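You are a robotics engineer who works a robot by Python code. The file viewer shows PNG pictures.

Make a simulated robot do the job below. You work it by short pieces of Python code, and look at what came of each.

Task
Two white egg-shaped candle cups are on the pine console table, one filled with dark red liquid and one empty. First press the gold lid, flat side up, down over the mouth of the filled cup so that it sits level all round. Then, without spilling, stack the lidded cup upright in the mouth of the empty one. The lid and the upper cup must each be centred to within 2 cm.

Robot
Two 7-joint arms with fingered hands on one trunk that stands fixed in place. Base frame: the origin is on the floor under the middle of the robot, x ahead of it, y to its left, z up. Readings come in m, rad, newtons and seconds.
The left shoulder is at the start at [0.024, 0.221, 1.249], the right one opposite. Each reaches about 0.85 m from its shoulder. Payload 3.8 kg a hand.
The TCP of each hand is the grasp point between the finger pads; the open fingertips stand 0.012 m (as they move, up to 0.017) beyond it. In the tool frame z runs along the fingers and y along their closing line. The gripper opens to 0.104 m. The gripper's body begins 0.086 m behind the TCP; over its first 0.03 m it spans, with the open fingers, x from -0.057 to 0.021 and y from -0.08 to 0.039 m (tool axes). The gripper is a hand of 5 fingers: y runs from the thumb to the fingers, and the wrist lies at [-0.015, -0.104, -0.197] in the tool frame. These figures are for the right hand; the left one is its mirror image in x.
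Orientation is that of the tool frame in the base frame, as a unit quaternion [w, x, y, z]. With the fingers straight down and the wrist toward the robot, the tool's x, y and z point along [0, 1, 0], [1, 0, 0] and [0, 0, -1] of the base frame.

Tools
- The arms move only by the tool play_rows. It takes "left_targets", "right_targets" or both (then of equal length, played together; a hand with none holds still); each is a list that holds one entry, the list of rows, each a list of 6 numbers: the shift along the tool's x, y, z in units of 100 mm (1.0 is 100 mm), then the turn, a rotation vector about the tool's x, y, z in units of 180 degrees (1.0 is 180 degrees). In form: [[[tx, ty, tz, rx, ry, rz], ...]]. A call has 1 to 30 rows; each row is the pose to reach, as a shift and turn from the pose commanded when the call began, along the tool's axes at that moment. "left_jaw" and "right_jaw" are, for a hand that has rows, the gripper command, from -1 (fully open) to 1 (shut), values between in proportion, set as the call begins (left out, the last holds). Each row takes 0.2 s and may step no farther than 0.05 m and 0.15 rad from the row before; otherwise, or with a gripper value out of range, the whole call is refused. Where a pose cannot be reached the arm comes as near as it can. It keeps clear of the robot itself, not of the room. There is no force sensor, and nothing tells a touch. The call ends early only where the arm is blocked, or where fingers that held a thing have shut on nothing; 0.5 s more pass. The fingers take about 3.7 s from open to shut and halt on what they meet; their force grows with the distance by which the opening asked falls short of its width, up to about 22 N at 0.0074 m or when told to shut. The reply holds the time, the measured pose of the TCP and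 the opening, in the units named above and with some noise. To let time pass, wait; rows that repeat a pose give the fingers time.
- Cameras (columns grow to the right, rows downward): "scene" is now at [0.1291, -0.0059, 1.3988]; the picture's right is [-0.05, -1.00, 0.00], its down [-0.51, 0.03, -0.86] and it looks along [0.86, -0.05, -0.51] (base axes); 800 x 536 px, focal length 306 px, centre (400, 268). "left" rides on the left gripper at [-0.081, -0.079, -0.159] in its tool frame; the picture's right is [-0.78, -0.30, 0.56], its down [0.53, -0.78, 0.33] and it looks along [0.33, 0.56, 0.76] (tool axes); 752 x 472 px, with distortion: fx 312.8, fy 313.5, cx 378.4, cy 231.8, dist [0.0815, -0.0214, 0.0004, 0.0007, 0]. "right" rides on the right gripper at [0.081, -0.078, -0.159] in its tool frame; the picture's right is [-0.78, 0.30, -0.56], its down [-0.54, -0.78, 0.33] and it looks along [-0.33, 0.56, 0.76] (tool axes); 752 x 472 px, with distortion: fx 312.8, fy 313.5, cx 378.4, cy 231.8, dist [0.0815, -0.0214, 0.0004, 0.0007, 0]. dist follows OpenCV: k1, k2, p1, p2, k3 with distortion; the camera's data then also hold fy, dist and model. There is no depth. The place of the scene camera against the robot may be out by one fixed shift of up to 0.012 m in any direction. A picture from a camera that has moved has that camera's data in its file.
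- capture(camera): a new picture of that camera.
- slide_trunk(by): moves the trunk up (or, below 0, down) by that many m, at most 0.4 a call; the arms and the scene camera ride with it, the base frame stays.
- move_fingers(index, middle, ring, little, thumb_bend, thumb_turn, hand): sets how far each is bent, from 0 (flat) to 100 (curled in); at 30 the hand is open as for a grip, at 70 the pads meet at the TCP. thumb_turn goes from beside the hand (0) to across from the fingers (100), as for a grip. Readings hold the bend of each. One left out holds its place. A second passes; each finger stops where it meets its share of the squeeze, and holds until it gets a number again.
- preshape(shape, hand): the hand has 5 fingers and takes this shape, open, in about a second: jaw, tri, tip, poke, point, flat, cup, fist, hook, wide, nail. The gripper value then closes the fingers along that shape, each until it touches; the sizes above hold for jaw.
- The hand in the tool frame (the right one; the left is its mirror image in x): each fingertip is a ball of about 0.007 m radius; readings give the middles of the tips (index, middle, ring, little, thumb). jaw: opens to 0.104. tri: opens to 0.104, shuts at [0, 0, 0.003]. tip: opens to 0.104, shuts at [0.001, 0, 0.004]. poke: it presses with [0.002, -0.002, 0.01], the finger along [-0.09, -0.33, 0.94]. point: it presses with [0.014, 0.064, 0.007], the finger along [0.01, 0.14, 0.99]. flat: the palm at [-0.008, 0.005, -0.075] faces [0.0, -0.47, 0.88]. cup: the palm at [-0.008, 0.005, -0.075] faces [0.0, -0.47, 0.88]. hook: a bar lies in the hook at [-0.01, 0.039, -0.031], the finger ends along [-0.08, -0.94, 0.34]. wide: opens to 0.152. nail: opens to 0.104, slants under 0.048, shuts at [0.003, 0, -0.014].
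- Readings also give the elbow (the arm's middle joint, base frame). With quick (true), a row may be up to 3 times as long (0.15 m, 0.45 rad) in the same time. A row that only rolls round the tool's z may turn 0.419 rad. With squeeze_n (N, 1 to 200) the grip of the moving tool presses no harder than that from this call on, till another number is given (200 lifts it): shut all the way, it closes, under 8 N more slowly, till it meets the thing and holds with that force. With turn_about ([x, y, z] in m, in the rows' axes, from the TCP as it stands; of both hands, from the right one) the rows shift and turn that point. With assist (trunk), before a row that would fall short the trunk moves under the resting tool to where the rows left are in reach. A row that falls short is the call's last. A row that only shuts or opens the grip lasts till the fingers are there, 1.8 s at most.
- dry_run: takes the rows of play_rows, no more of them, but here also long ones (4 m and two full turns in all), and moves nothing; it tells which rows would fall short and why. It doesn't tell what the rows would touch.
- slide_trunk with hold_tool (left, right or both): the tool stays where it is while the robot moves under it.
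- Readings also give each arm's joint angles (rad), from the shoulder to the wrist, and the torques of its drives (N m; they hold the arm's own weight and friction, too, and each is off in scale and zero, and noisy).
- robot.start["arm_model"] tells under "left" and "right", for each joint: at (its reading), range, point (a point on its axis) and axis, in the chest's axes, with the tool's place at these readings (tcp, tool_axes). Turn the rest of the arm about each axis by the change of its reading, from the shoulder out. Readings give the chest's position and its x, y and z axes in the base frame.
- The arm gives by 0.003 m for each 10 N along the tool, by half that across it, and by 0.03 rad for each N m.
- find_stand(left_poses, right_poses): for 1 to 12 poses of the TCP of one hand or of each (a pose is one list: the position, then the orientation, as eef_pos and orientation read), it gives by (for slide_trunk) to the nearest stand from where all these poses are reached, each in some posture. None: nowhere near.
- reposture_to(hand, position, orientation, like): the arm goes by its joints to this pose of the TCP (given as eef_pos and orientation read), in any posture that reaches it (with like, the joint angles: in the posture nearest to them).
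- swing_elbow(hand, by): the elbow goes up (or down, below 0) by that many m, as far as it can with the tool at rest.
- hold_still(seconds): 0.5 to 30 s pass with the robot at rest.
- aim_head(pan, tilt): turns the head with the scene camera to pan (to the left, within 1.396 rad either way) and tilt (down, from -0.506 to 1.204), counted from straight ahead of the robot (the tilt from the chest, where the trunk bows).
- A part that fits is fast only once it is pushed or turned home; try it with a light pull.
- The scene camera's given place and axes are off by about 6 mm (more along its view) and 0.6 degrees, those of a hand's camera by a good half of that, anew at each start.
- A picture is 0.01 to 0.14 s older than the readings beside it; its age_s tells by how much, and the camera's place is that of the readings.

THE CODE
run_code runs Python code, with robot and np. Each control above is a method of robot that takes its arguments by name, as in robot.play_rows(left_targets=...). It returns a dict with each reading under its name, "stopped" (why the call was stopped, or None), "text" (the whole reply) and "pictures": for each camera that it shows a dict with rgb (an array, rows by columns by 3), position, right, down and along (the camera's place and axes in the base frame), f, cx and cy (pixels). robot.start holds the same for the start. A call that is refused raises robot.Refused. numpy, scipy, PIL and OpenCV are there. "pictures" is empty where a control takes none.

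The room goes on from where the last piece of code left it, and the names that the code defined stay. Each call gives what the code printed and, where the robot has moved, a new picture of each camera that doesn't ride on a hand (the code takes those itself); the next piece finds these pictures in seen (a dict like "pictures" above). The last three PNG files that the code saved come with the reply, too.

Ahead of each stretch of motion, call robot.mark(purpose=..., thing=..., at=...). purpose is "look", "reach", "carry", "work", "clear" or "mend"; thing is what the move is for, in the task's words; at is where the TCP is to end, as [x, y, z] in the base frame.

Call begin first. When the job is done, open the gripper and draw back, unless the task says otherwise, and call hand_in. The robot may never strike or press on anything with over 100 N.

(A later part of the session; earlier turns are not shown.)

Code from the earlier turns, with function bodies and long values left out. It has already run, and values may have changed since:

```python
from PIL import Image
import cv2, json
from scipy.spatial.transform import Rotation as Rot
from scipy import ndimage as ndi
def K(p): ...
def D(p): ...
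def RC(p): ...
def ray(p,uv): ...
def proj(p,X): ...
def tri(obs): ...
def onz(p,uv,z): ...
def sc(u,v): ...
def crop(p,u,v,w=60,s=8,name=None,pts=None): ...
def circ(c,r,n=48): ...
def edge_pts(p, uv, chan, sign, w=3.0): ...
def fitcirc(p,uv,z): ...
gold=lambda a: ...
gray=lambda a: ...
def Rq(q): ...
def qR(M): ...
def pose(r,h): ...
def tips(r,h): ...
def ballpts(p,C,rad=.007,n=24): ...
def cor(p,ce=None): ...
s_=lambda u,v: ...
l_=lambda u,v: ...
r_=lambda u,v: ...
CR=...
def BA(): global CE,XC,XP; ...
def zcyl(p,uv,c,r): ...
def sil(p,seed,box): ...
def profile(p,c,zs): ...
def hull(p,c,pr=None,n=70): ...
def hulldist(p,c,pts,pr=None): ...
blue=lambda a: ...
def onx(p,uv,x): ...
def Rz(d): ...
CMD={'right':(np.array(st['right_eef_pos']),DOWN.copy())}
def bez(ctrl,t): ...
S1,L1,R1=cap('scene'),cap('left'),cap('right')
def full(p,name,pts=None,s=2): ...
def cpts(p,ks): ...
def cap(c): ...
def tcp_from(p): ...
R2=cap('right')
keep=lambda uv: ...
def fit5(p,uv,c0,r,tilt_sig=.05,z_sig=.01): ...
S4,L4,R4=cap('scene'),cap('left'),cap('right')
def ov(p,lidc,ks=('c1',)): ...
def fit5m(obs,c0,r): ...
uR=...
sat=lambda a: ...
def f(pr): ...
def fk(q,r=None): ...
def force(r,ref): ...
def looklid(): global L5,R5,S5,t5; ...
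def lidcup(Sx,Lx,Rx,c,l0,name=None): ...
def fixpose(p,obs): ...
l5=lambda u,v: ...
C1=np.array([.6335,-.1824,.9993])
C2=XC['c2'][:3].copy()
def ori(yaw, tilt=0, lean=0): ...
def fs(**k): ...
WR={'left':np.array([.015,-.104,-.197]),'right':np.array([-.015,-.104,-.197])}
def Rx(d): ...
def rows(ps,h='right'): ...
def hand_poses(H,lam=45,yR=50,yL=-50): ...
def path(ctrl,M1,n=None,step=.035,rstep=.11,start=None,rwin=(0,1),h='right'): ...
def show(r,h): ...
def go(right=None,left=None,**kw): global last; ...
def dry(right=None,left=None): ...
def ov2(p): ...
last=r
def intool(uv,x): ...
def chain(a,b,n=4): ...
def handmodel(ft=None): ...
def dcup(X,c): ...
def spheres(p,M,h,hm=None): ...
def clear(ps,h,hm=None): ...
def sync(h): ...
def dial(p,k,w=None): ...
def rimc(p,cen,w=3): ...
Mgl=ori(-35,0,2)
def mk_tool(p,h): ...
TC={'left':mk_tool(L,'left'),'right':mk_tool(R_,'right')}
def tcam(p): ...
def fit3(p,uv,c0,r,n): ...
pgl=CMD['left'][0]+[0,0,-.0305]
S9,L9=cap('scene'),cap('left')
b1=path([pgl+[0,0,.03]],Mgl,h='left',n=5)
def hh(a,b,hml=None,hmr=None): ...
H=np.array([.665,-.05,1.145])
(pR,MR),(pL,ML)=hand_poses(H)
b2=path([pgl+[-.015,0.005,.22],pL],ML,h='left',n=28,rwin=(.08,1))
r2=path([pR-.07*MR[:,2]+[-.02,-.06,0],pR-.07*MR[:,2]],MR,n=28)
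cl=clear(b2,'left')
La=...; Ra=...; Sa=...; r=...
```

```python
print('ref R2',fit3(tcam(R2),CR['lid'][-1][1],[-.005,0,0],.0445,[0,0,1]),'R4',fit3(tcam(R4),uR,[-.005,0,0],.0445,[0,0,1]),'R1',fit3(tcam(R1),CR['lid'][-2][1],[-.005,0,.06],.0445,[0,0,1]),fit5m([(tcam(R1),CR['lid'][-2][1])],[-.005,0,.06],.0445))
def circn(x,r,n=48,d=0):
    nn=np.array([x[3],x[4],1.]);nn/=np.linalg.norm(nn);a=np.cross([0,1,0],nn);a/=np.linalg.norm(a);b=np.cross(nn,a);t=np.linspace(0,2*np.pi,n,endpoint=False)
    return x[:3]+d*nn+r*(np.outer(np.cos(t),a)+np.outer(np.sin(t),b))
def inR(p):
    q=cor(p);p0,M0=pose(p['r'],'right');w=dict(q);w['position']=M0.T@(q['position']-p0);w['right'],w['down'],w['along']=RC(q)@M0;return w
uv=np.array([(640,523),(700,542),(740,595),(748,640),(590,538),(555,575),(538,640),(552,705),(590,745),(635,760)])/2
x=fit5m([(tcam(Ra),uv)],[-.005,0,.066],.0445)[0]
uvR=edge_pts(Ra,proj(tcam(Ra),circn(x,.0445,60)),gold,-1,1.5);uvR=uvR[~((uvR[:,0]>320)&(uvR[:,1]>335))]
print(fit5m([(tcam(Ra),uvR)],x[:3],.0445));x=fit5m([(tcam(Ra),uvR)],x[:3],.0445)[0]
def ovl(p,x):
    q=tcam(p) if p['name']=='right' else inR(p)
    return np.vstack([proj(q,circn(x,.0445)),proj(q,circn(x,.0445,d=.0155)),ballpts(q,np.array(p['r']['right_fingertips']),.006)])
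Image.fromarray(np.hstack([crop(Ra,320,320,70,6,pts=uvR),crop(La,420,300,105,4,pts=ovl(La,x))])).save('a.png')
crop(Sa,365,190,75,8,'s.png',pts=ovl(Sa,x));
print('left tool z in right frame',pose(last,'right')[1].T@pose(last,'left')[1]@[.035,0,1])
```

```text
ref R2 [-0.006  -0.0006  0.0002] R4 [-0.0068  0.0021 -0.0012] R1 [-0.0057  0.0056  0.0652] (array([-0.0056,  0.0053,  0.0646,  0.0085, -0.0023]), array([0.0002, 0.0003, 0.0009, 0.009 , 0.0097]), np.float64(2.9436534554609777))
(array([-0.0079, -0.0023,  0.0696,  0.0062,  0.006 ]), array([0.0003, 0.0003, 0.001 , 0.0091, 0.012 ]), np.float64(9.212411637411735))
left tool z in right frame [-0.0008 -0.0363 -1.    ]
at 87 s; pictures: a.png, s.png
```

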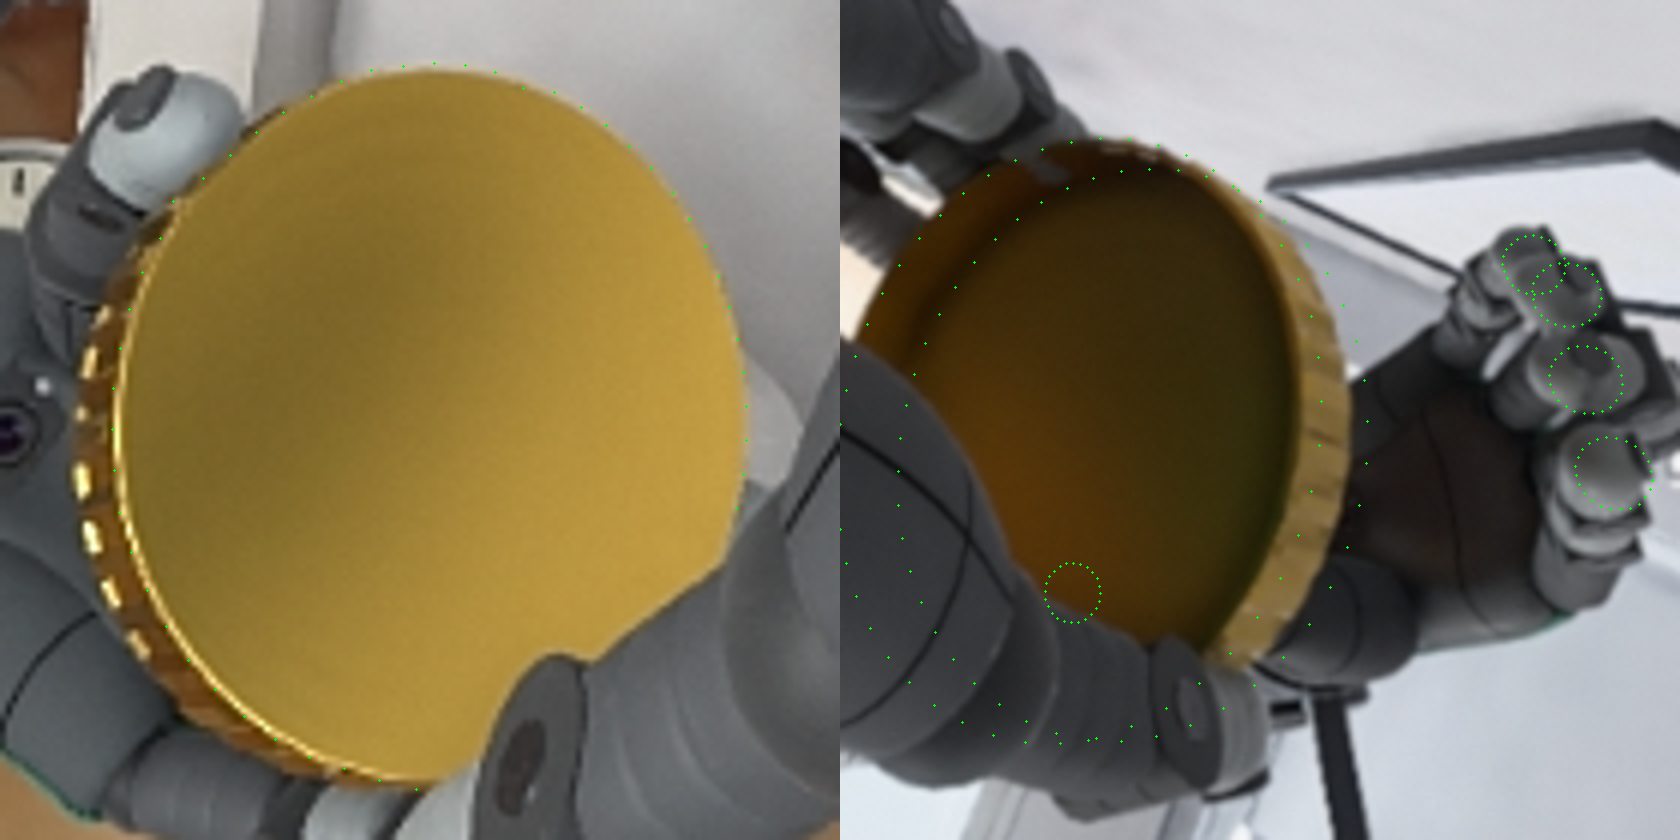

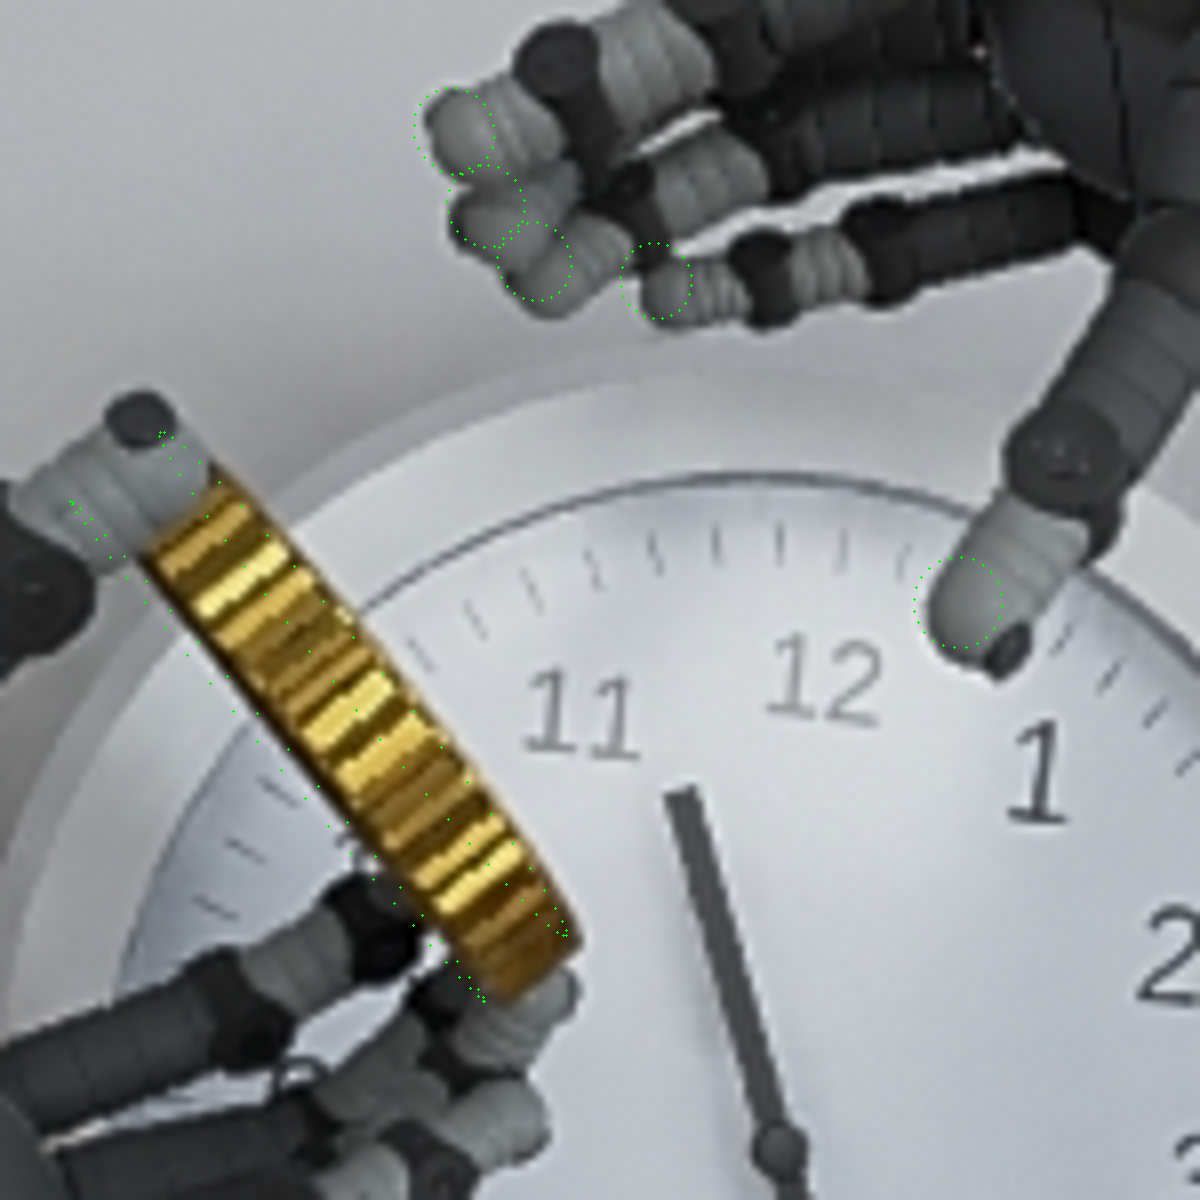

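```python
p0,M0=CMD['right'];pt=p0+M0@[-.0014,-.0036,.0718]
a=path([pt],M0,n=8)
if dry(right=a):
    robot.mark(purpose='mend',thing='gold lid',at=pt.tolist())
    r=go(right=a);print(r['left_fingertips'],r['left_eef_pos'])
    Sa,La,Ra=cap('scene'),cap('left'),cap('right')
    x=np.array([-.0065,.0013,-.0022,0,0])
    Image.fromarray(np.hstack([crop(Ra,360,310,105,4,pts=ovl(Ra,x)),crop(La,400,300,105,4,pts=ovl(La,x))])).save('a.png')
    crop(Sa,335,200,60,10,'s.png',pts=ovl(Sa,x));
```

```text
every row is in reach
right fingertips at the last pose, as now bent (base frame): [[0.692, -0.015, 1.179], [0.705, -0.021, 1.171], [0.719, -0.031, 1.167], [0.726, -0.053, 1.169], [0.621, -0.082, 1.114]]
right t 92.3 stopped None pos [ 0.6605 -0.0502  1.1484] err mm [1.  1.1 2.3] rot [ 0.0024 -0.0023  0.0037] open 0.0976 
 bend [31.0, 30.0, 30.0, 33.0, 33.0, 97.0] q [1.981, 0.407, -0.543, 1.131, 1.702, -1.299, 0.033] 
 tq [16.9, 0.0, 4.14, 3.07, 0.46, 1.18, 0.0] elbow [0.395, -0.3237, 0.9798] chest [0.0859, -0.0002, 0.9672]
[[-0.0062, 0.0484, 0.0052], [0.0103, 0.0513, 0.004], [0.0286, 0.0459, 0.0011], [0.0431, 0.0477, -0.0148], [0.0, -0.0488, 0.0042]] [0.6699, -0.0445, 1.1433]
at 94 s; pictures: scene, a.png, s.png
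```

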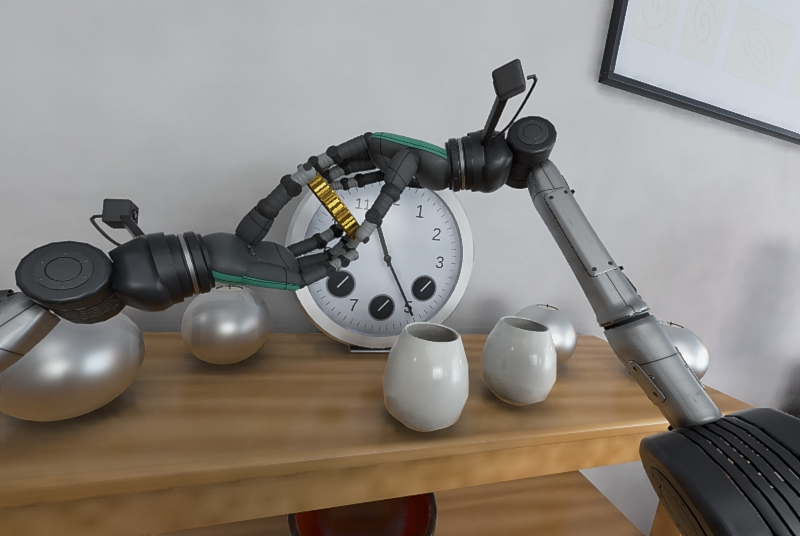

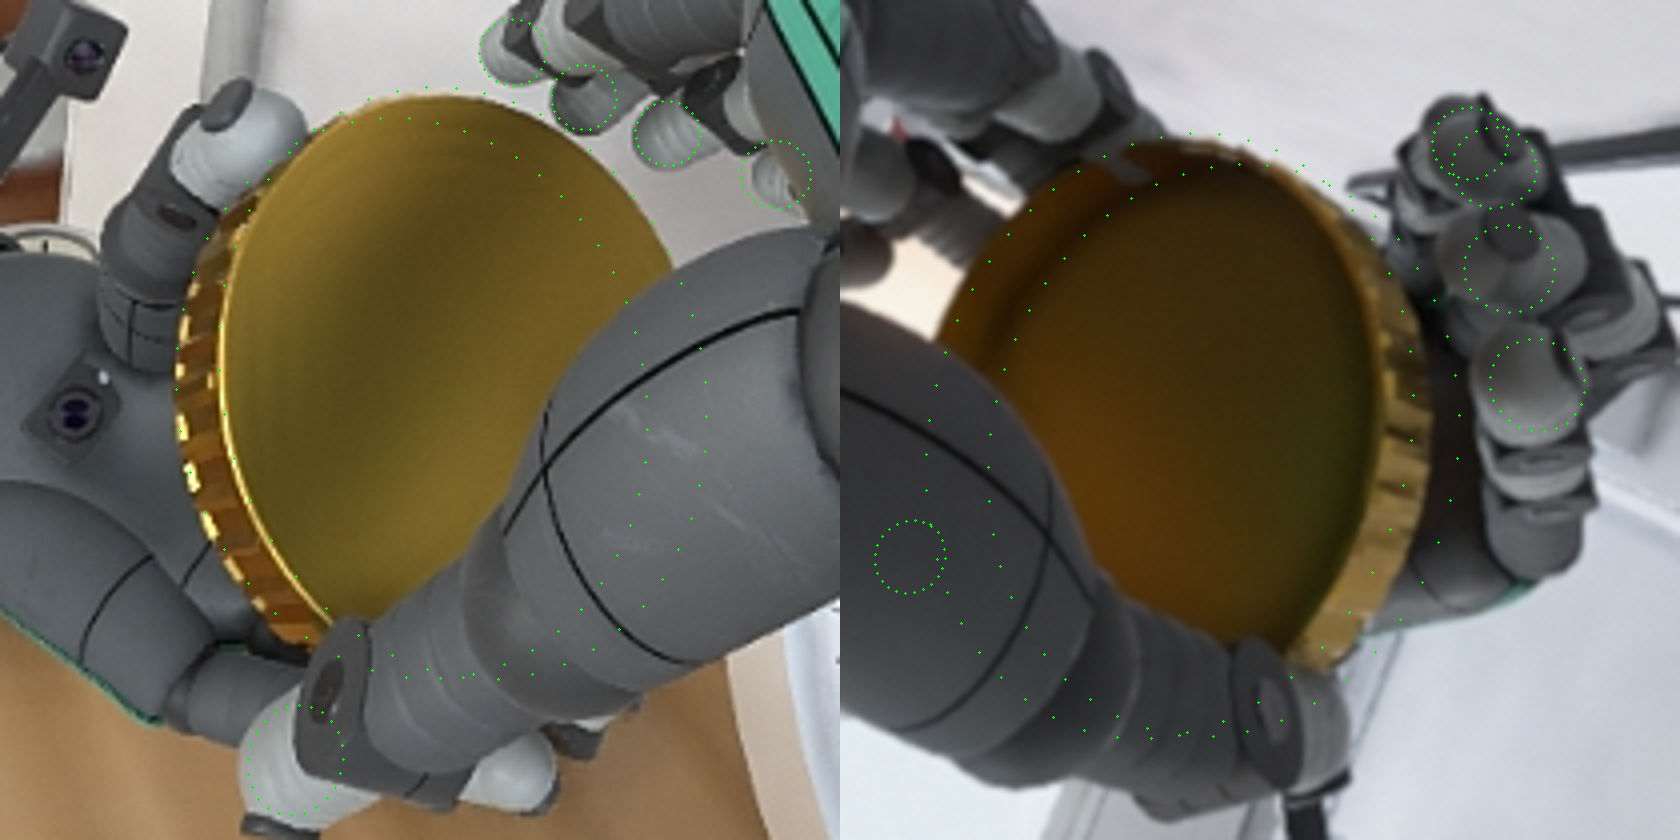

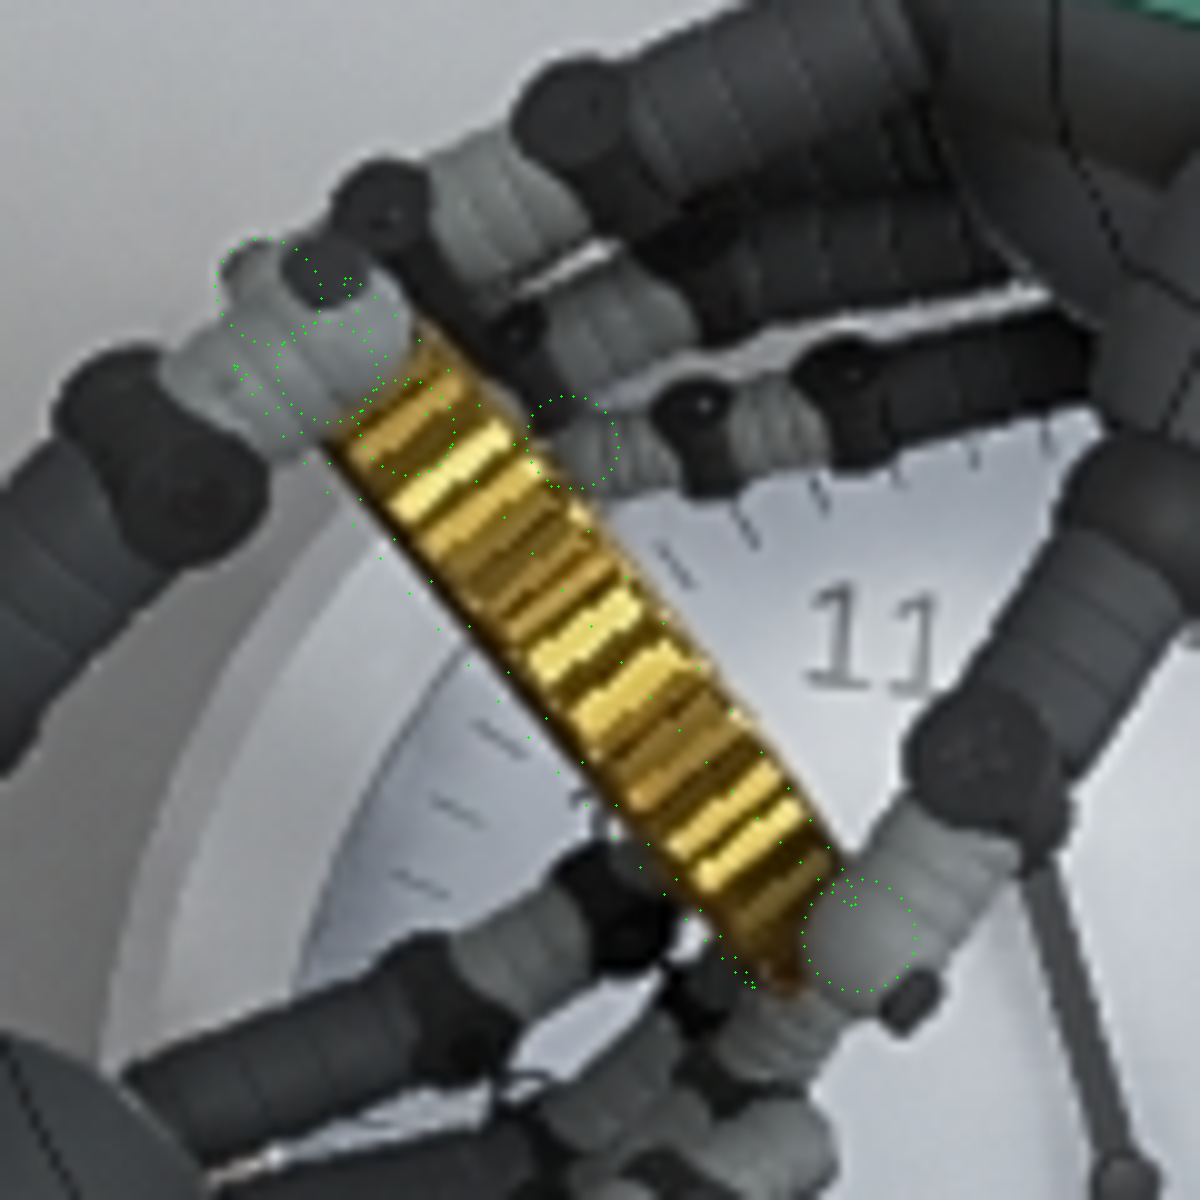

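```python
p0,M0=CMD['right'];pt=p0+M0@[-.0005,-.0013,0]
r=go(right=[(pt,M0)]*4,right_jaw=-.33);print(r['right_fingertips'],r['left_fingertips'],r['left_eef_pos'],r['left_opening'])
def look3():
    global Sa,La,Ra
    Sa,La,Ra=cap('scene'),cap('left'),cap('right')
    Image.fromarray(np.hstack([crop(Ra,360,310,105,4,pts=ovl(Ra,x)),crop(La,400,300,105,4)])).save('a.png')
    crop(Sa,335,200,60,10,'s.png')
look3()
```

```text
right t 97.7 stopped None pos [ 0.6604 -0.0512  1.1457] err mm [1.3 1.  0.5] rot [ 0.0009 -0.0024  0.0057] open 0.0816 
 bend [38.0, 37.0, 40.0, 42.0, 41.0, 98.0] q [1.974, 0.412, -0.539, 1.141, 1.703, -1.299, 0.035] 
 tq [17.15, 0.28, 4.71, 2.69, 0.36, 1.51, -0.04] elbow [0.392, -0.3223, 0.9769] chest [0.0859, -0.0002, 0.9672]
[[0.0063, 0.0485, 0.0035], [-0.0105, 0.05, 0.0041], [-0.0285, 0.0468, 0.0004], [-0.0436, 0.0459, -0.014], [0.0007, -0.0482, 0.0028]] [[-0.0062, 0.0484, 0.0052], [0.0111, 0.0503, 0.0031], [0.028, 0.0464, 0.0007], [0.0431, 0.0477, -0.0148], [0.0, -0.0488, 0.0042]] [0.6702, -0.0443, 1.1436] 0.0876
at 98 s; pictures: scene, a.png, s.png
```

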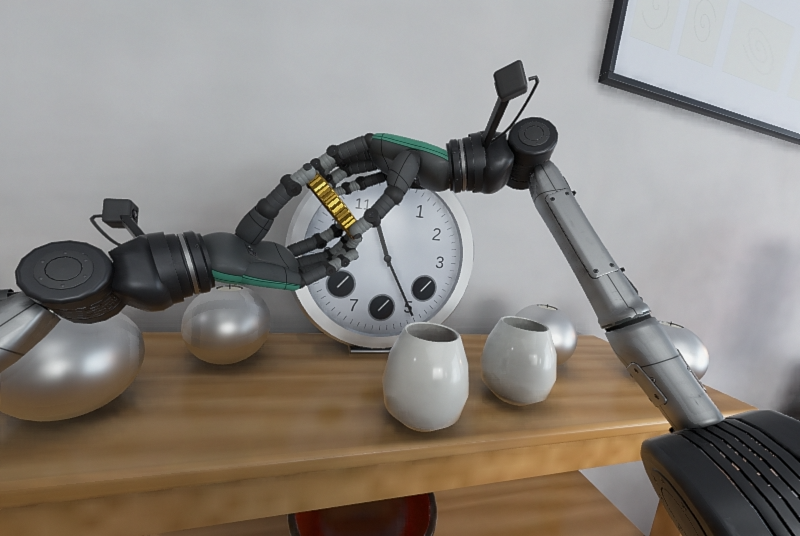

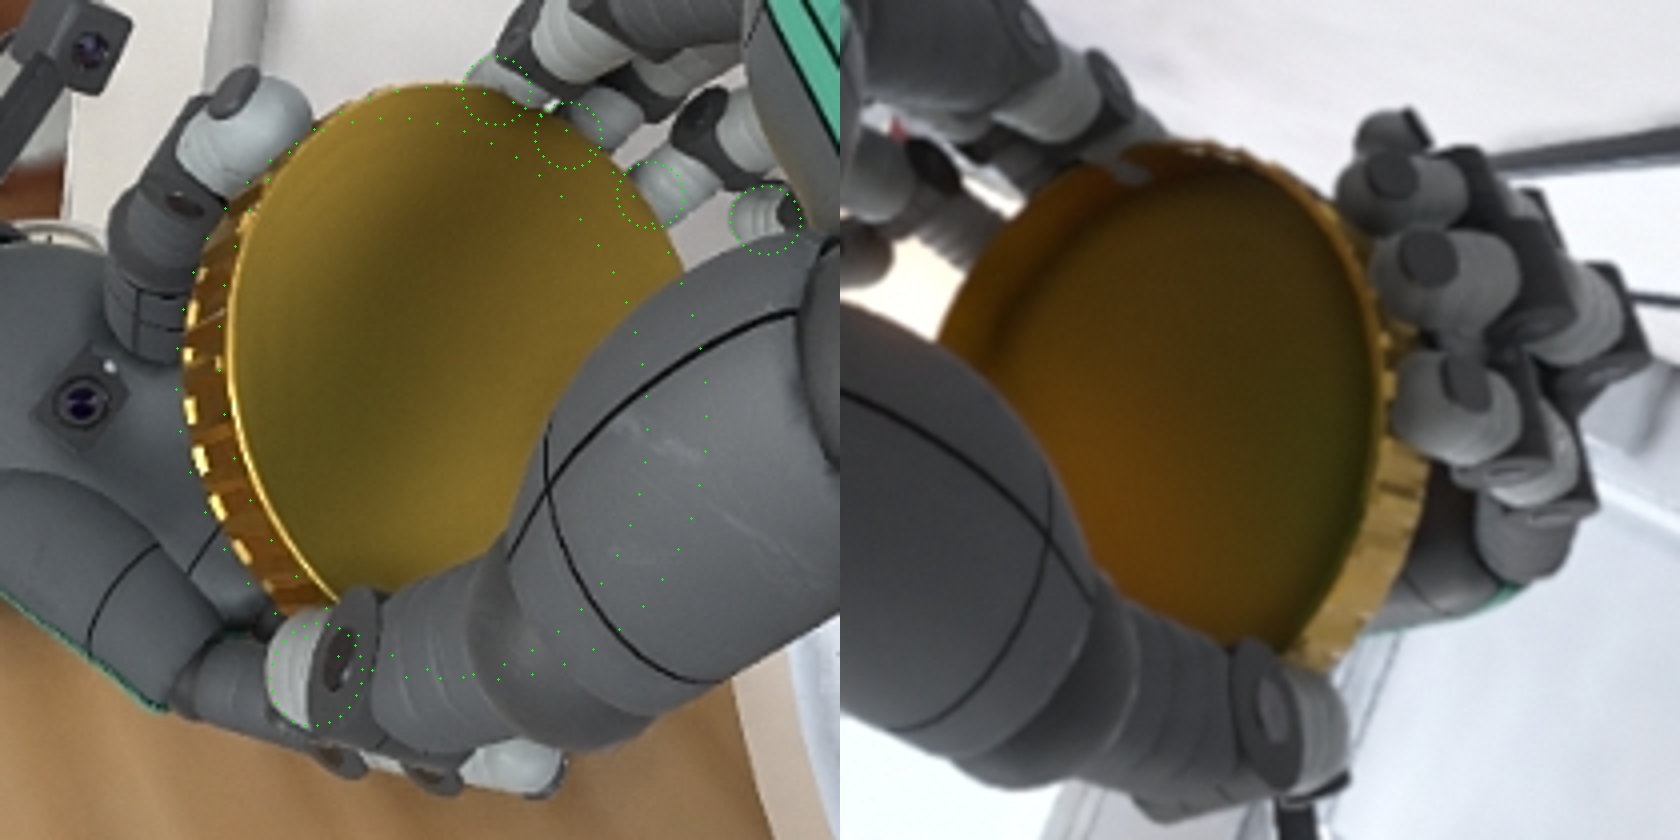

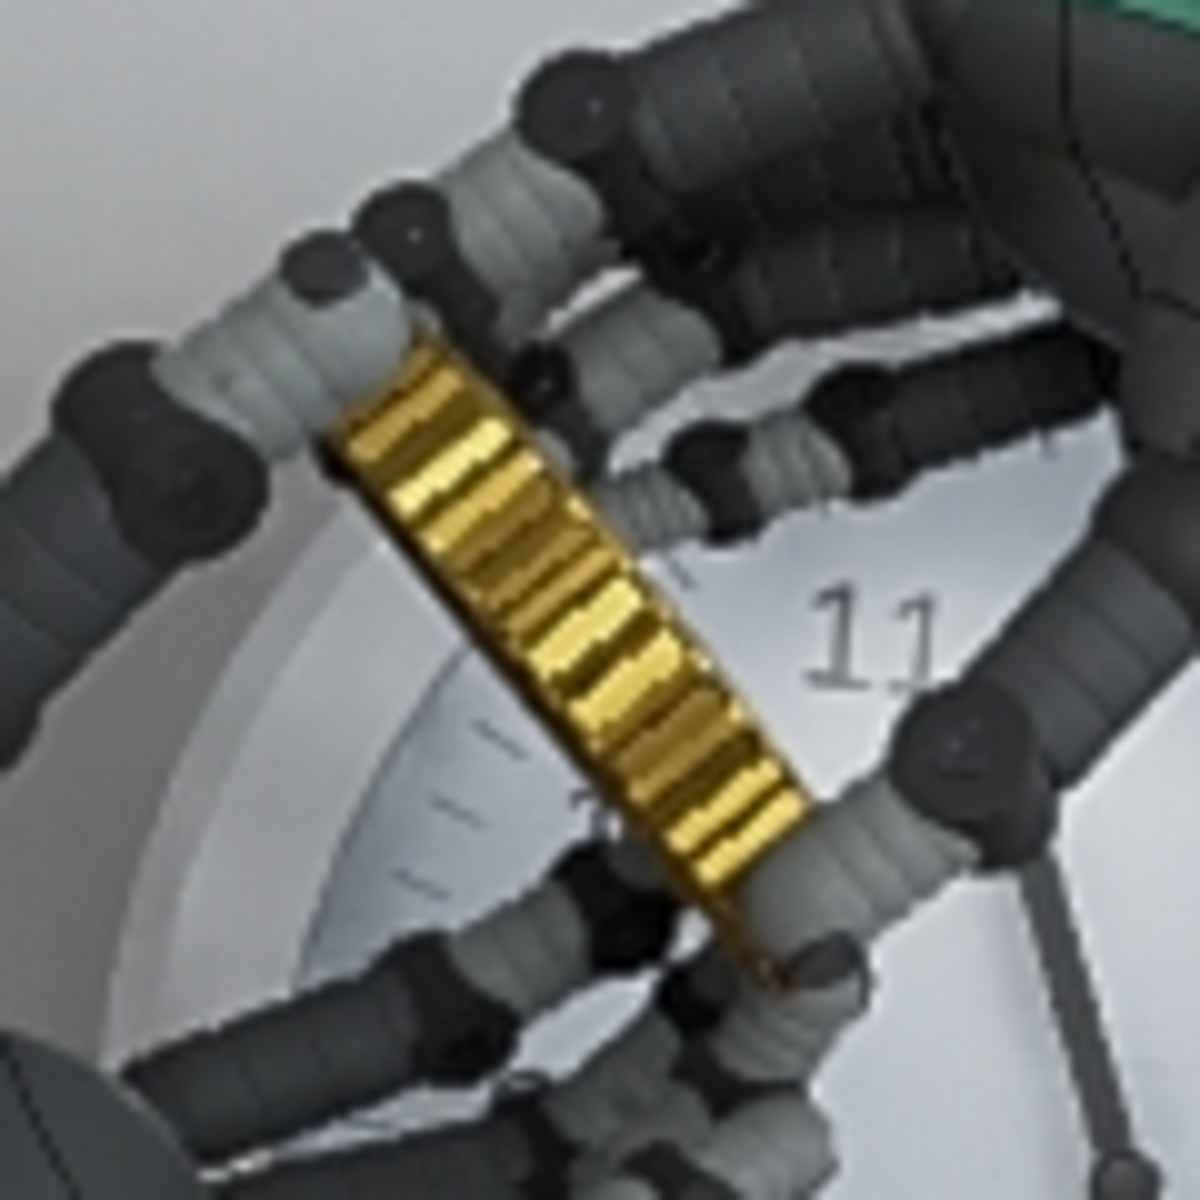

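```python
robot.mark(purpose='clear',thing='gold lid',at=list(map(float,CMD['left'][0])))
r=go(left=[CMD['left']]*2,left_jaw=-1);print(r['right_fingertips'],r['left_fingertips'],r['right_opening'])
look3()
poly=np.array([(0,600),(150,610),(380,420),(530,330),(620,340),(780,400),(760,500),(720,600),(880,740),(890,860),(400,944),(0,944)])/2
rng=np.random.default_rng(0);best=[]
T=np.vstack([circ(C1,.05,6),circ(C1-[0,0,.07],.055,6),circ(C2,.05,6),circ(C2+[0,0,.12],.05,6)])
Mp=ori(15);Rposes=[(C1+[0,0,z],Mp) for z in (0,.06)]
from matplotlib.path import Path as MPath
```

```text
left t 100.9 stopped None pos [ 0.6698 -0.0443  1.1435] err mm [ 0.6 -0.3 -0.5] rot [ 0.006  -0.     -0.0012] open 0.0974 
 bend [33.0, 30.0, 30.0, 30.0, 34.0, 97.0] q [1.56, 0.391, -0.658, 1.546, 1.805, -0.545, 2.068] 
 tq [22.61, 2.09, 6.97, 7.74, 0.54, 0.69, 0.19] elbow [0.383, 0.3186, 0.8627] chest [0.0859, -0.0002, 0.9672]
[[0.0063, 0.0484, 0.0043], [-0.01, 0.0513, 0.0037], [-0.0279, 0.0466, -0.0002], [-0.0424, 0.0448, -0.0134], [-0.001, -0.0477, 0.003]] [[-0.0055, 0.0541, 0.0033], [0.0115, 0.0591, 0.0044], [0.0285, 0.0604, 0.0008], [0.0434, 0.0576, -0.0195], [-0.0004, -0.0602, 0.0013]] 0.0807
Traceback (most recent call last):
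  File "code48", line 9, in <module>
    from matplotlib.path import Path as MPath
ModuleNotFoundError: No module named 'matplotlib'
at 101 s; pictures: scene, a.png, s.png
```

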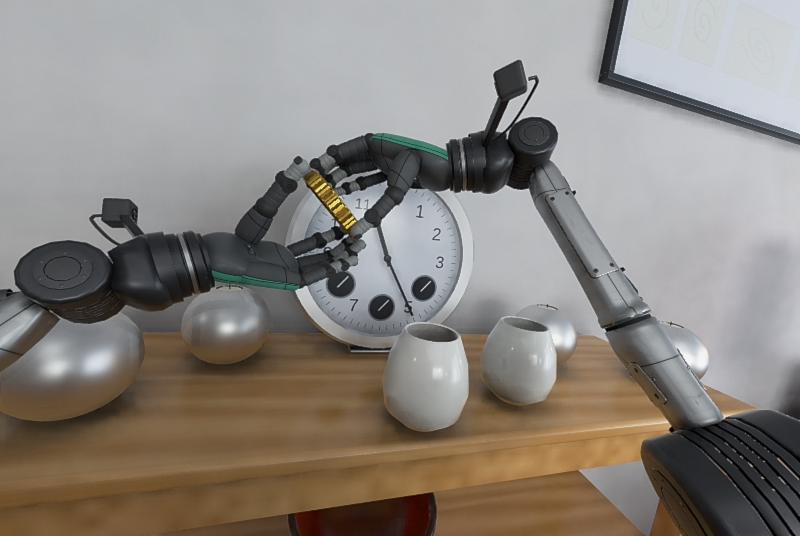

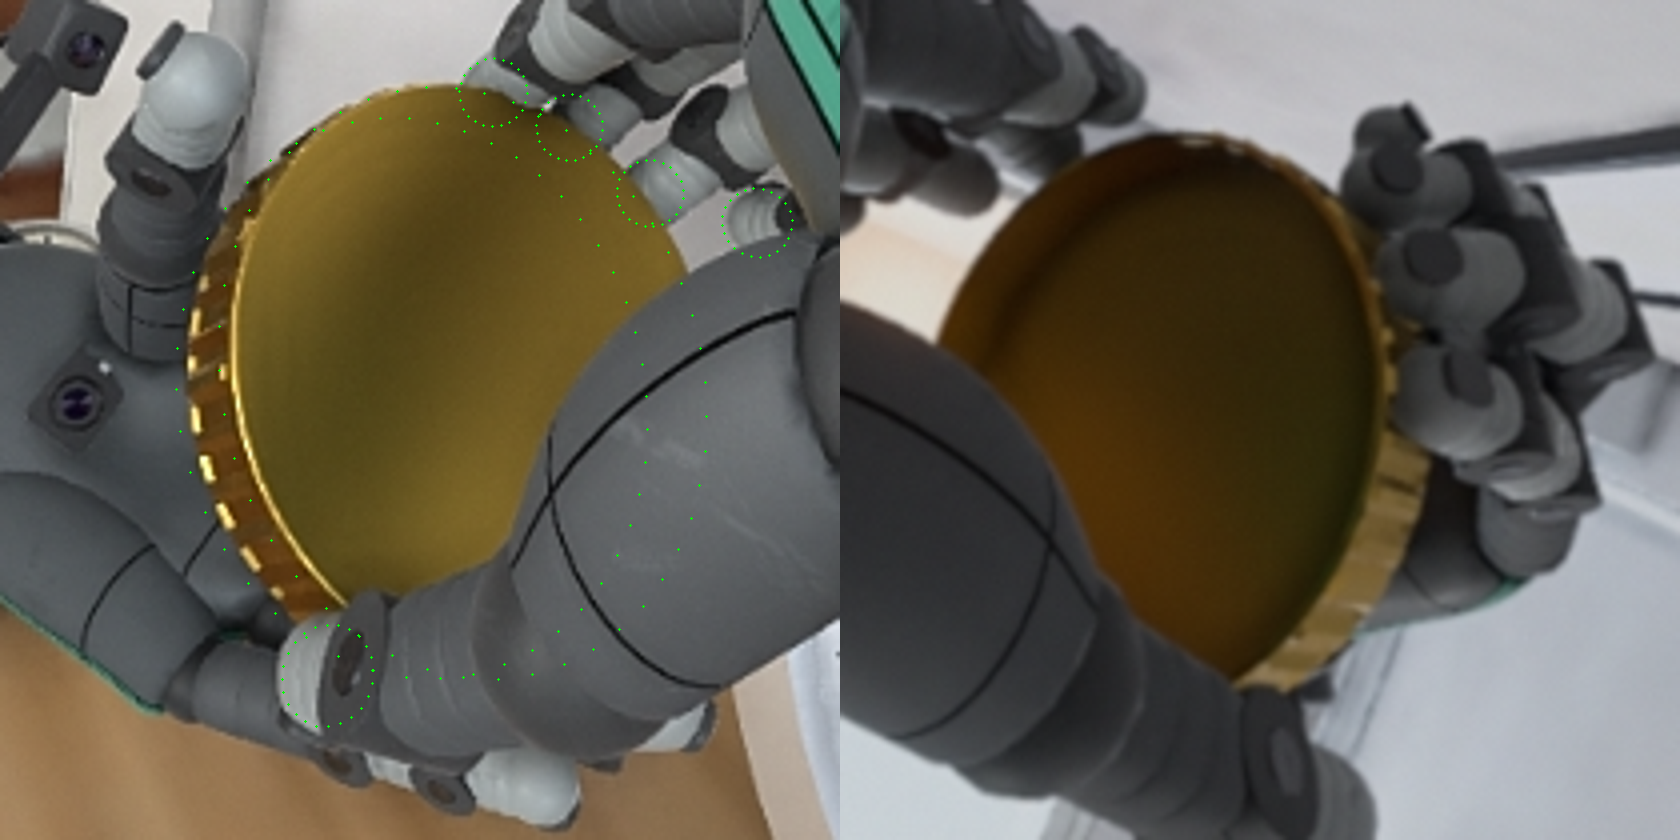

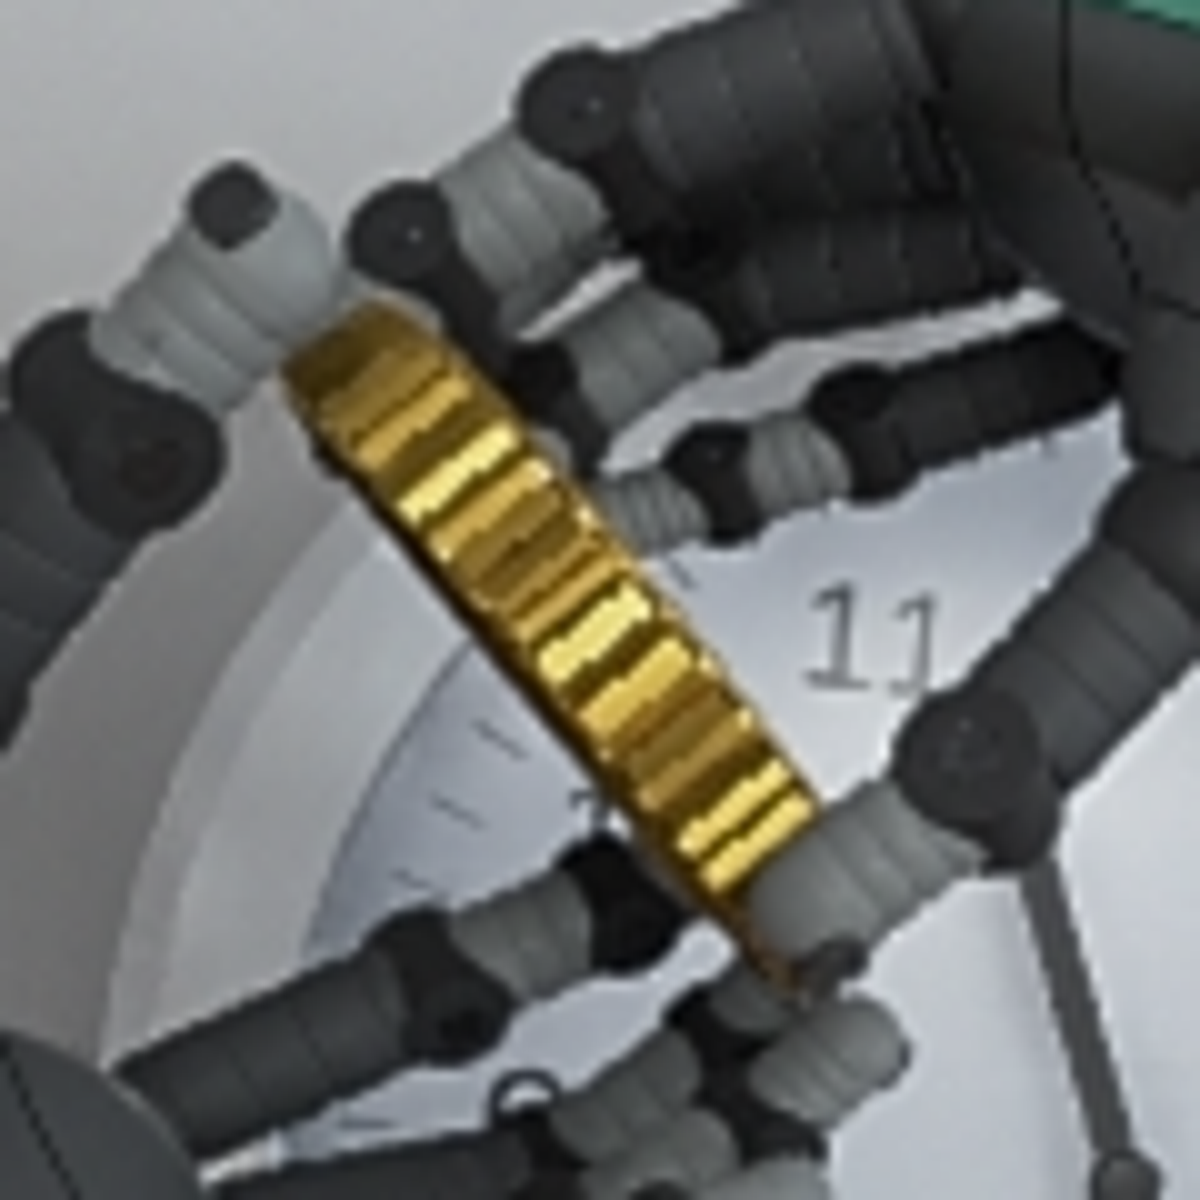

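```python
p0,M0=CMD['right'];back=(p0-.04*M0[:,2],M0)
for yaw in (15,35,50):
    M=ori(yaw);print(yaw);dry(right=[back,(C1+[0,0,.05],M),(C1+[0,0,-.02],M)])
SIDE=np.array([[0,0,1],[0,-1,0],[1,0,0.]])
def side(yaw,pitch,roll=0): return Rz(yaw)@Rot.from_euler('y',pitch,degrees=True).as_matrix()@Rx(roll)@SIDE
for yaw in (10,25):
    M=side(yaw,25);print('side',yaw);dry(right=[back,(C1+[-.12,-.03,.0],M),(C1+[0,0,-.065],M),(C1+[0,0,.08],M),(C2+[0,0,.06],M)])
M=side(20,25)
print(fs(right=[(C1+[0,0,.05],ori(15)),(C1+[-.12,-.03,.0],M),(C1+[0,0,-.065],M),(C2+[0,0,.08],M)]))
```

```text
15
every row is in reach
right fingertips at the last pose, as now bent (base frame): [[0.678, -0.163, 0.976], [0.686, -0.179, 0.976], [0.686, -0.197, 0.98], [0.688, -0.212, 0.993], [0.587, -0.195, 0.977]]
35
every row is in reach
right fingertips at the last pose, as now bent (base frame): [[0.669, -0.148, 0.976], [0.682, -0.161, 0.976], [0.688, -0.178, 0.98], [0.695, -0.191, 0.993], [0.595, -0.21, 0.977]]
50
every row is in reach
right fingertips at the last pose, as now bent (base frame): [[0.659, -0.14, 0.976], [0.675, -0.15, 0.976], [0.685, -0.164, 0.98], [0.695, -0.175, 0.993], [0.604, -0.219, 0.977]]
side 10
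right hand would fall short: row 2 (row 2: joint 4 at its end (1 is at the shoulder); short by 0.064 m and 0.489 rad; another posture of the arm reaches the last pose; with assist the robot looks for a place from which the rows are in reach)
right fingertips at the last pose, as now bent (base frame): [[0.685, -0.396, 1.064], [0.678, -0.4, 1.048], [0.666, -0.398, 1.034], [0.648, -0.399, 1.026], [0.663, -0.302, 1.057]]
side 25
right hand would fall short: row 2, 3 (row 2: joint 4 at its end (1 is at the shoulder); short by 0.057 m and 0.384 rad; another posture of the arm reaches the last pose; with assist the robot looks for a place from which the rows are in reach)
right fingertips at the last pose, as now bent (base frame): [[0.696, -0.39, 1.064], [0.69, -0.396, 1.048], [0.679, -0.397, 1.034], [0.662, -0.403, 1.026], [0.651, -0.305, 1.057]]
by: 0.2
at 101 s; pictures: scene
```

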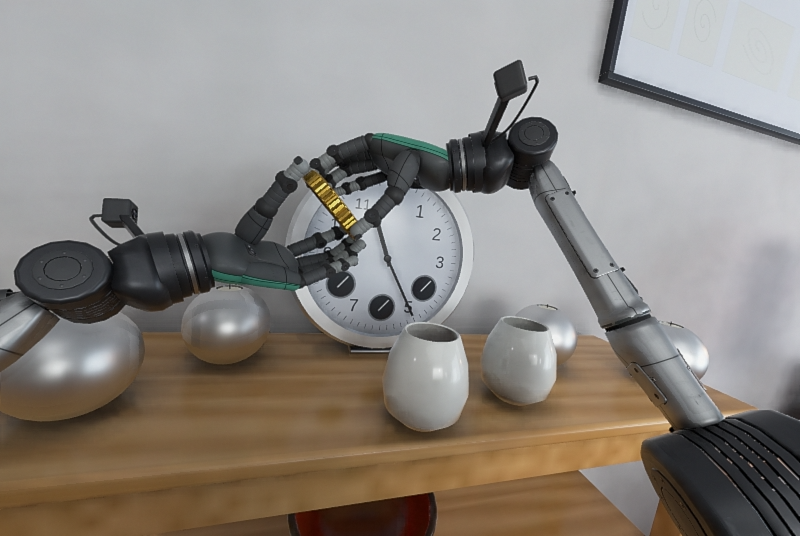

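```python
mask=np.ones((472,752),np.uint8);cv2.fillPoly(mask,[poly.astype(np.int32)],0);mask[[0,-1]]=0;mask[:,[0,-1]]=0
dist=ndi.distance_transform_edt(mask)
Mp=ori(35);Rposes=[(C1+[0,0,z],Mp) for z in (0,.06)]
pl,Ml=CMD['left'];best=[]
for i in range(12000):
    p=rng.uniform([.55,0.0,1.03],[.72,.12,1.14]);rv=rng.normal(0,.45,3);M=Rot.from_rotvec(rv).as_matrix()@Ml
    uv=proj(TC['left'],(T-p)@M)
    if (uv<0).any() or (uv>[751,471]).any():continue
    m=dist[uv[:,1].astype(int),uv[:,0].astype(int)].min()
    if m<12:continue
    cl=min(clear([(p,M)],'left').values())
    if cl<.06:continue
    best.append((np.linalg.norm(rv),p,rv,m,cl,p+M@TC['left']['position'],p+M@WR['left']))
best.sort(key=lambda b:b[0])
for b in best[:10]:print(b)
```

```text
(np.float64(0.42207848550701177), array([0.5585, 0.0595, 1.123 ]), array([-0.0221,  0.2832, -0.3122]), np.float64(25.80697580112788), 0.0648, array([0.6213, 0.2392, 1.0749]), array([0.5186, 0.2652, 1.0457]))
(np.float64(0.4646387012362639), array([0.5508, 0.0331, 1.1148]), array([ 0.2512,  0.1086, -0.3755]), np.float64(19.924858845171276), 0.1016, array([0.6356, 0.21  , 1.1239]), array([0.544 , 0.2539, 1.0821]))
(np.float64(0.4666583756066172), array([0.5715, 0.1111, 1.1157]), array([ 0.0762,  0.3447, -0.3052]), np.float64(15.811388300841896), 0.0873, array([0.6341, 0.2945, 1.0839]), array([0.5305, 0.324 , 1.0624]))
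(np.float64(0.4724991872369967), array([0.5825, 0.1031, 1.1292]), array([ 0.1608, -0.0072, -0.4442]), np.float64(12.649110640673518), 0.0714, array([0.6803, 0.2734, 1.1267]), array([0.5962, 0.3186, 1.0723]))
(np.float64(0.5415034511034211), array([0.5769, 0.0028, 1.1303]), array([ 0.153 ,  0.2974, -0.4259]), np.float64(26.92582403567252), 0.0826, array([0.6646, 0.1775, 1.1108]), array([0.567 , 0.2214, 1.086 ]))
(np.float64(0.5587929879990295), array([0.5582, 0.0455, 1.0782]), array([ 0.3266,  0.3697, -0.2624]), np.float64(12.083045973594572), 0.0839, array([0.6213, 0.2307, 1.0941]), array([0.518 , 0.2651, 1.0794]))
(np.float64(0.564835321480084), array([0.5551, 0.0767, 1.091 ]), array([ 0.4021,  0.2016, -0.3416]), np.float64(17.72004514666935), 0.0968, array([0.6353, 0.2527, 1.1247]), array([0.5402, 0.2994, 1.0959]))
(np.float64(0.5790121881193206), array([0.5679, 0.0083, 1.117 ]), array([ 0.3039,  0.1671, -0.4636]), np.float64(22.360679774997898), 0.0878, array([0.6679, 0.1767, 1.1309]), array([0.5782, 0.2304, 1.0973]))
(np.float64(0.584873317866068), array([0.565 , 0.1137, 1.1085]), array([-0.1189,  0.4991, -0.2808]), np.float64(14.7648230602334), 0.0659, array([0.6076, 0.2921, 1.0382]), array([0.5   , 0.3131, 1.0318]))
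(np.float64(0.5863195321687054), array([0.5602, 0.1149, 1.0794]), array([ 0.2891,  0.4289, -0.2762]), np.float64(15.652475842498529), 0.0852, array([0.6236, 0.3007, 1.0857]), array([0.5195, 0.3344, 1.0766]))
at 101 s; pictures: none, as the robot has not moved
```

```python
pl,Ml=CMD['left'];p0,M0=CMD['right']
ppk=np.array([.575,.02,1.13]);Mpk=Rot.from_rotvec([.2,.3,-.43]).as_matrix()@Ml
LT=np.array([-.0072,.0018,-.0045])   # lid top centre in the right tool frame
hov=C1+[0,0,.045]-Mp@LT
l1=path([pl-.03*Ml[:,2],pl-.03*Ml[:,2]+[-.01,.03,.01],ppk],Mpk,h='left',n=18,rwin=(.3,1))
r1=path([p0-.07*M0[:,2],hov+[0,0,.08],hov],Mp,n=18,rwin=(.15,.9))
print(clear(l1,'left'),clear(r1,'right'),[round(hh(a,b),3) for a,b in zip(l1,r1)])
def lidgap(a,b):
    X,r=spheres(*a,'left');Y=(X-b[0])@b[1]-LT-[0,0,.008]
    return float((np.hypot(np.maximum(np.linalg.norm(Y[:,:2],axis=1)-.045,0),np.maximum(abs(Y[:,2])-.008,0))-r).min())
print(round(lidgap(CMD['left'],CMD['right']),4),[round(lidgap(a,b),4) for a,b in zip(l1,r1)])
if min(lidgap(a,b) for a,b in zip(l1,r1))>.004 and min(clear(l1,'left').values())>.025 and dry(r1,l1):
    robot.mark(purpose='carry',thing='gold lid',at=(hov-[0,0,.043]).tolist())
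    r=go(r1,l1);print(r['right_fingertips']);ref=r
    Sb,Lb,Rb=cap('scene'),cap('left'),cap('right');x=np.r_[LT,0,0]
    def view(Sb,Lb,Rb):
        o=lambda p:np.vstack([ovl(p,x)[:96],proj(cor(p),circ(C1,.032)),hull(cor(p),C1)])
        u,v=proj(cor(Lb),C1)[0]
        Image.fromarray(np.hstack([crop(Rb,345,320,105,4,pts=o(Rb)),crop(Lb,u,v,70,6,pts=o(Lb))])).save('a.png')
        crop(Sb,430,350,85,7,'s.png',pts=o(Sb))
    view(Sb,Lb,Rb)
```

```text
{'c1': 0.1017, 'c2': 0.2409, 'ball': 0.0507, 'clock': 0.0983, 'table': 0.1101} {'c1': 0.0353, 'c2': 0.1261, 'ball': 0.2124, 'clock': 0.0814, 'table': 0.1483} [0.048, 0.052, 0.057, 0.061, 0.064, 0.066, 0.069, 0.07, 0.072, 0.076, 0.083, 0.092, 0.101, 0.111, 0.119, 0.124, 0.128, 0.132]
-0.0016 [0.0028, 0.0097, 0.0226, 0.0382, 0.0533, 0.0633, 0.0687, 0.0699, 0.0712, 0.0746, 0.0804, 0.0881, 0.097, 0.1056, 0.1119, 0.1172, 0.1217, 0.1255]
at 101 s; pictures: none, as the robot has not moved
```

```python
def view(Sb,Lb,Rb):
    o=lambda p:np.vstack([ovl(p,x)[:96],proj(cor(p),circ(C1,.032)),hull(cor(p),C1)])
    u,v=proj(cor(Lb),C1)[0]
    Image.fromarray(np.hstack([crop(Rb,345,320,105,4,pts=o(Rb)),crop(Lb,u,v,70,6,pts=o(Lb))])).save('a.png')
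    crop(Sb,430,350,85,7,'s.png',pts=o(Sb))
if dry(r1,l1):
    robot.mark(purpose='carry',thing='gold lid',at=(hov-[0,0,.043]).tolist())
    r=go(r1,l1);print(r['right_fingertips']);ref=r
    Sb,Lb,Rb=cap('scene'),cap('left'),cap('right');x=np.r_[LT,0,0]
    view(Sb,Lb,Rb)
```

```text
every row is in reach
left fingertips at the last pose, as now bent (base frame): [[0.592, -0.016, 1.086], [0.575, -0.018, 1.083], [0.559, -0.016, 1.076], [0.547, 0.002, 1.064], [0.564, 0.054, 1.177]]
right fingertips at the last pose, as now bent (base frame): [[0.663, -0.144, 1.037], [0.676, -0.157, 1.036], [0.682, -0.173, 1.04], [0.689, -0.186, 1.053], [0.589, -0.205, 1.037]]
right t 105.5 stopped None pos [ 0.6279 -0.178   1.0386] err mm [ 0.  -0.5 -1.2] rot [ 0.0018 -0.0009  0.004 ] open 0.0799 
 bend [38.0, 37.0, 40.0, 42.0, 43.0, 99.0] q [2.093, 0.656, -0.84, 1.384, 1.436, -1.731, 0.086] 
 tq [15.26, -0.75, 5.91, 1.01, -0.06, 0.99, 0.03] elbow [0.3645, -0.3813, 1.0035] chest [0.0825, -0.0, 0.968]
left t 105.5 stopped None pos [0.5735 0.0187 1.1298] err mm [-1.5 -1.3 -0.2] rot [0.0056 0.0025 0.0036] open 0.0985 
 bend [30.0, 30.0, 30.0, 30.0, 34.0, 97.0] q [1.567, 0.602, -0.538, 1.63, 2.203, -1.11, 2.238] 
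 tq [18.93, 3.14, 6.39, 5.74, 0.95, 0.68, 0.14] elbow [0.3575, 0.3758, 0.8757] chest [0.0825, -0.0, 0.968]
[[0.0063, 0.0478, 0.0037], [-0.0118, 0.0503, 0.004], [-0.0279, 0.0466, -0.0002], [-0.0424, 0.0448, -0.0134], [0.0003, -0.0478, 0.003]]
at 106 s; pictures: scene, a.png, s.png
```

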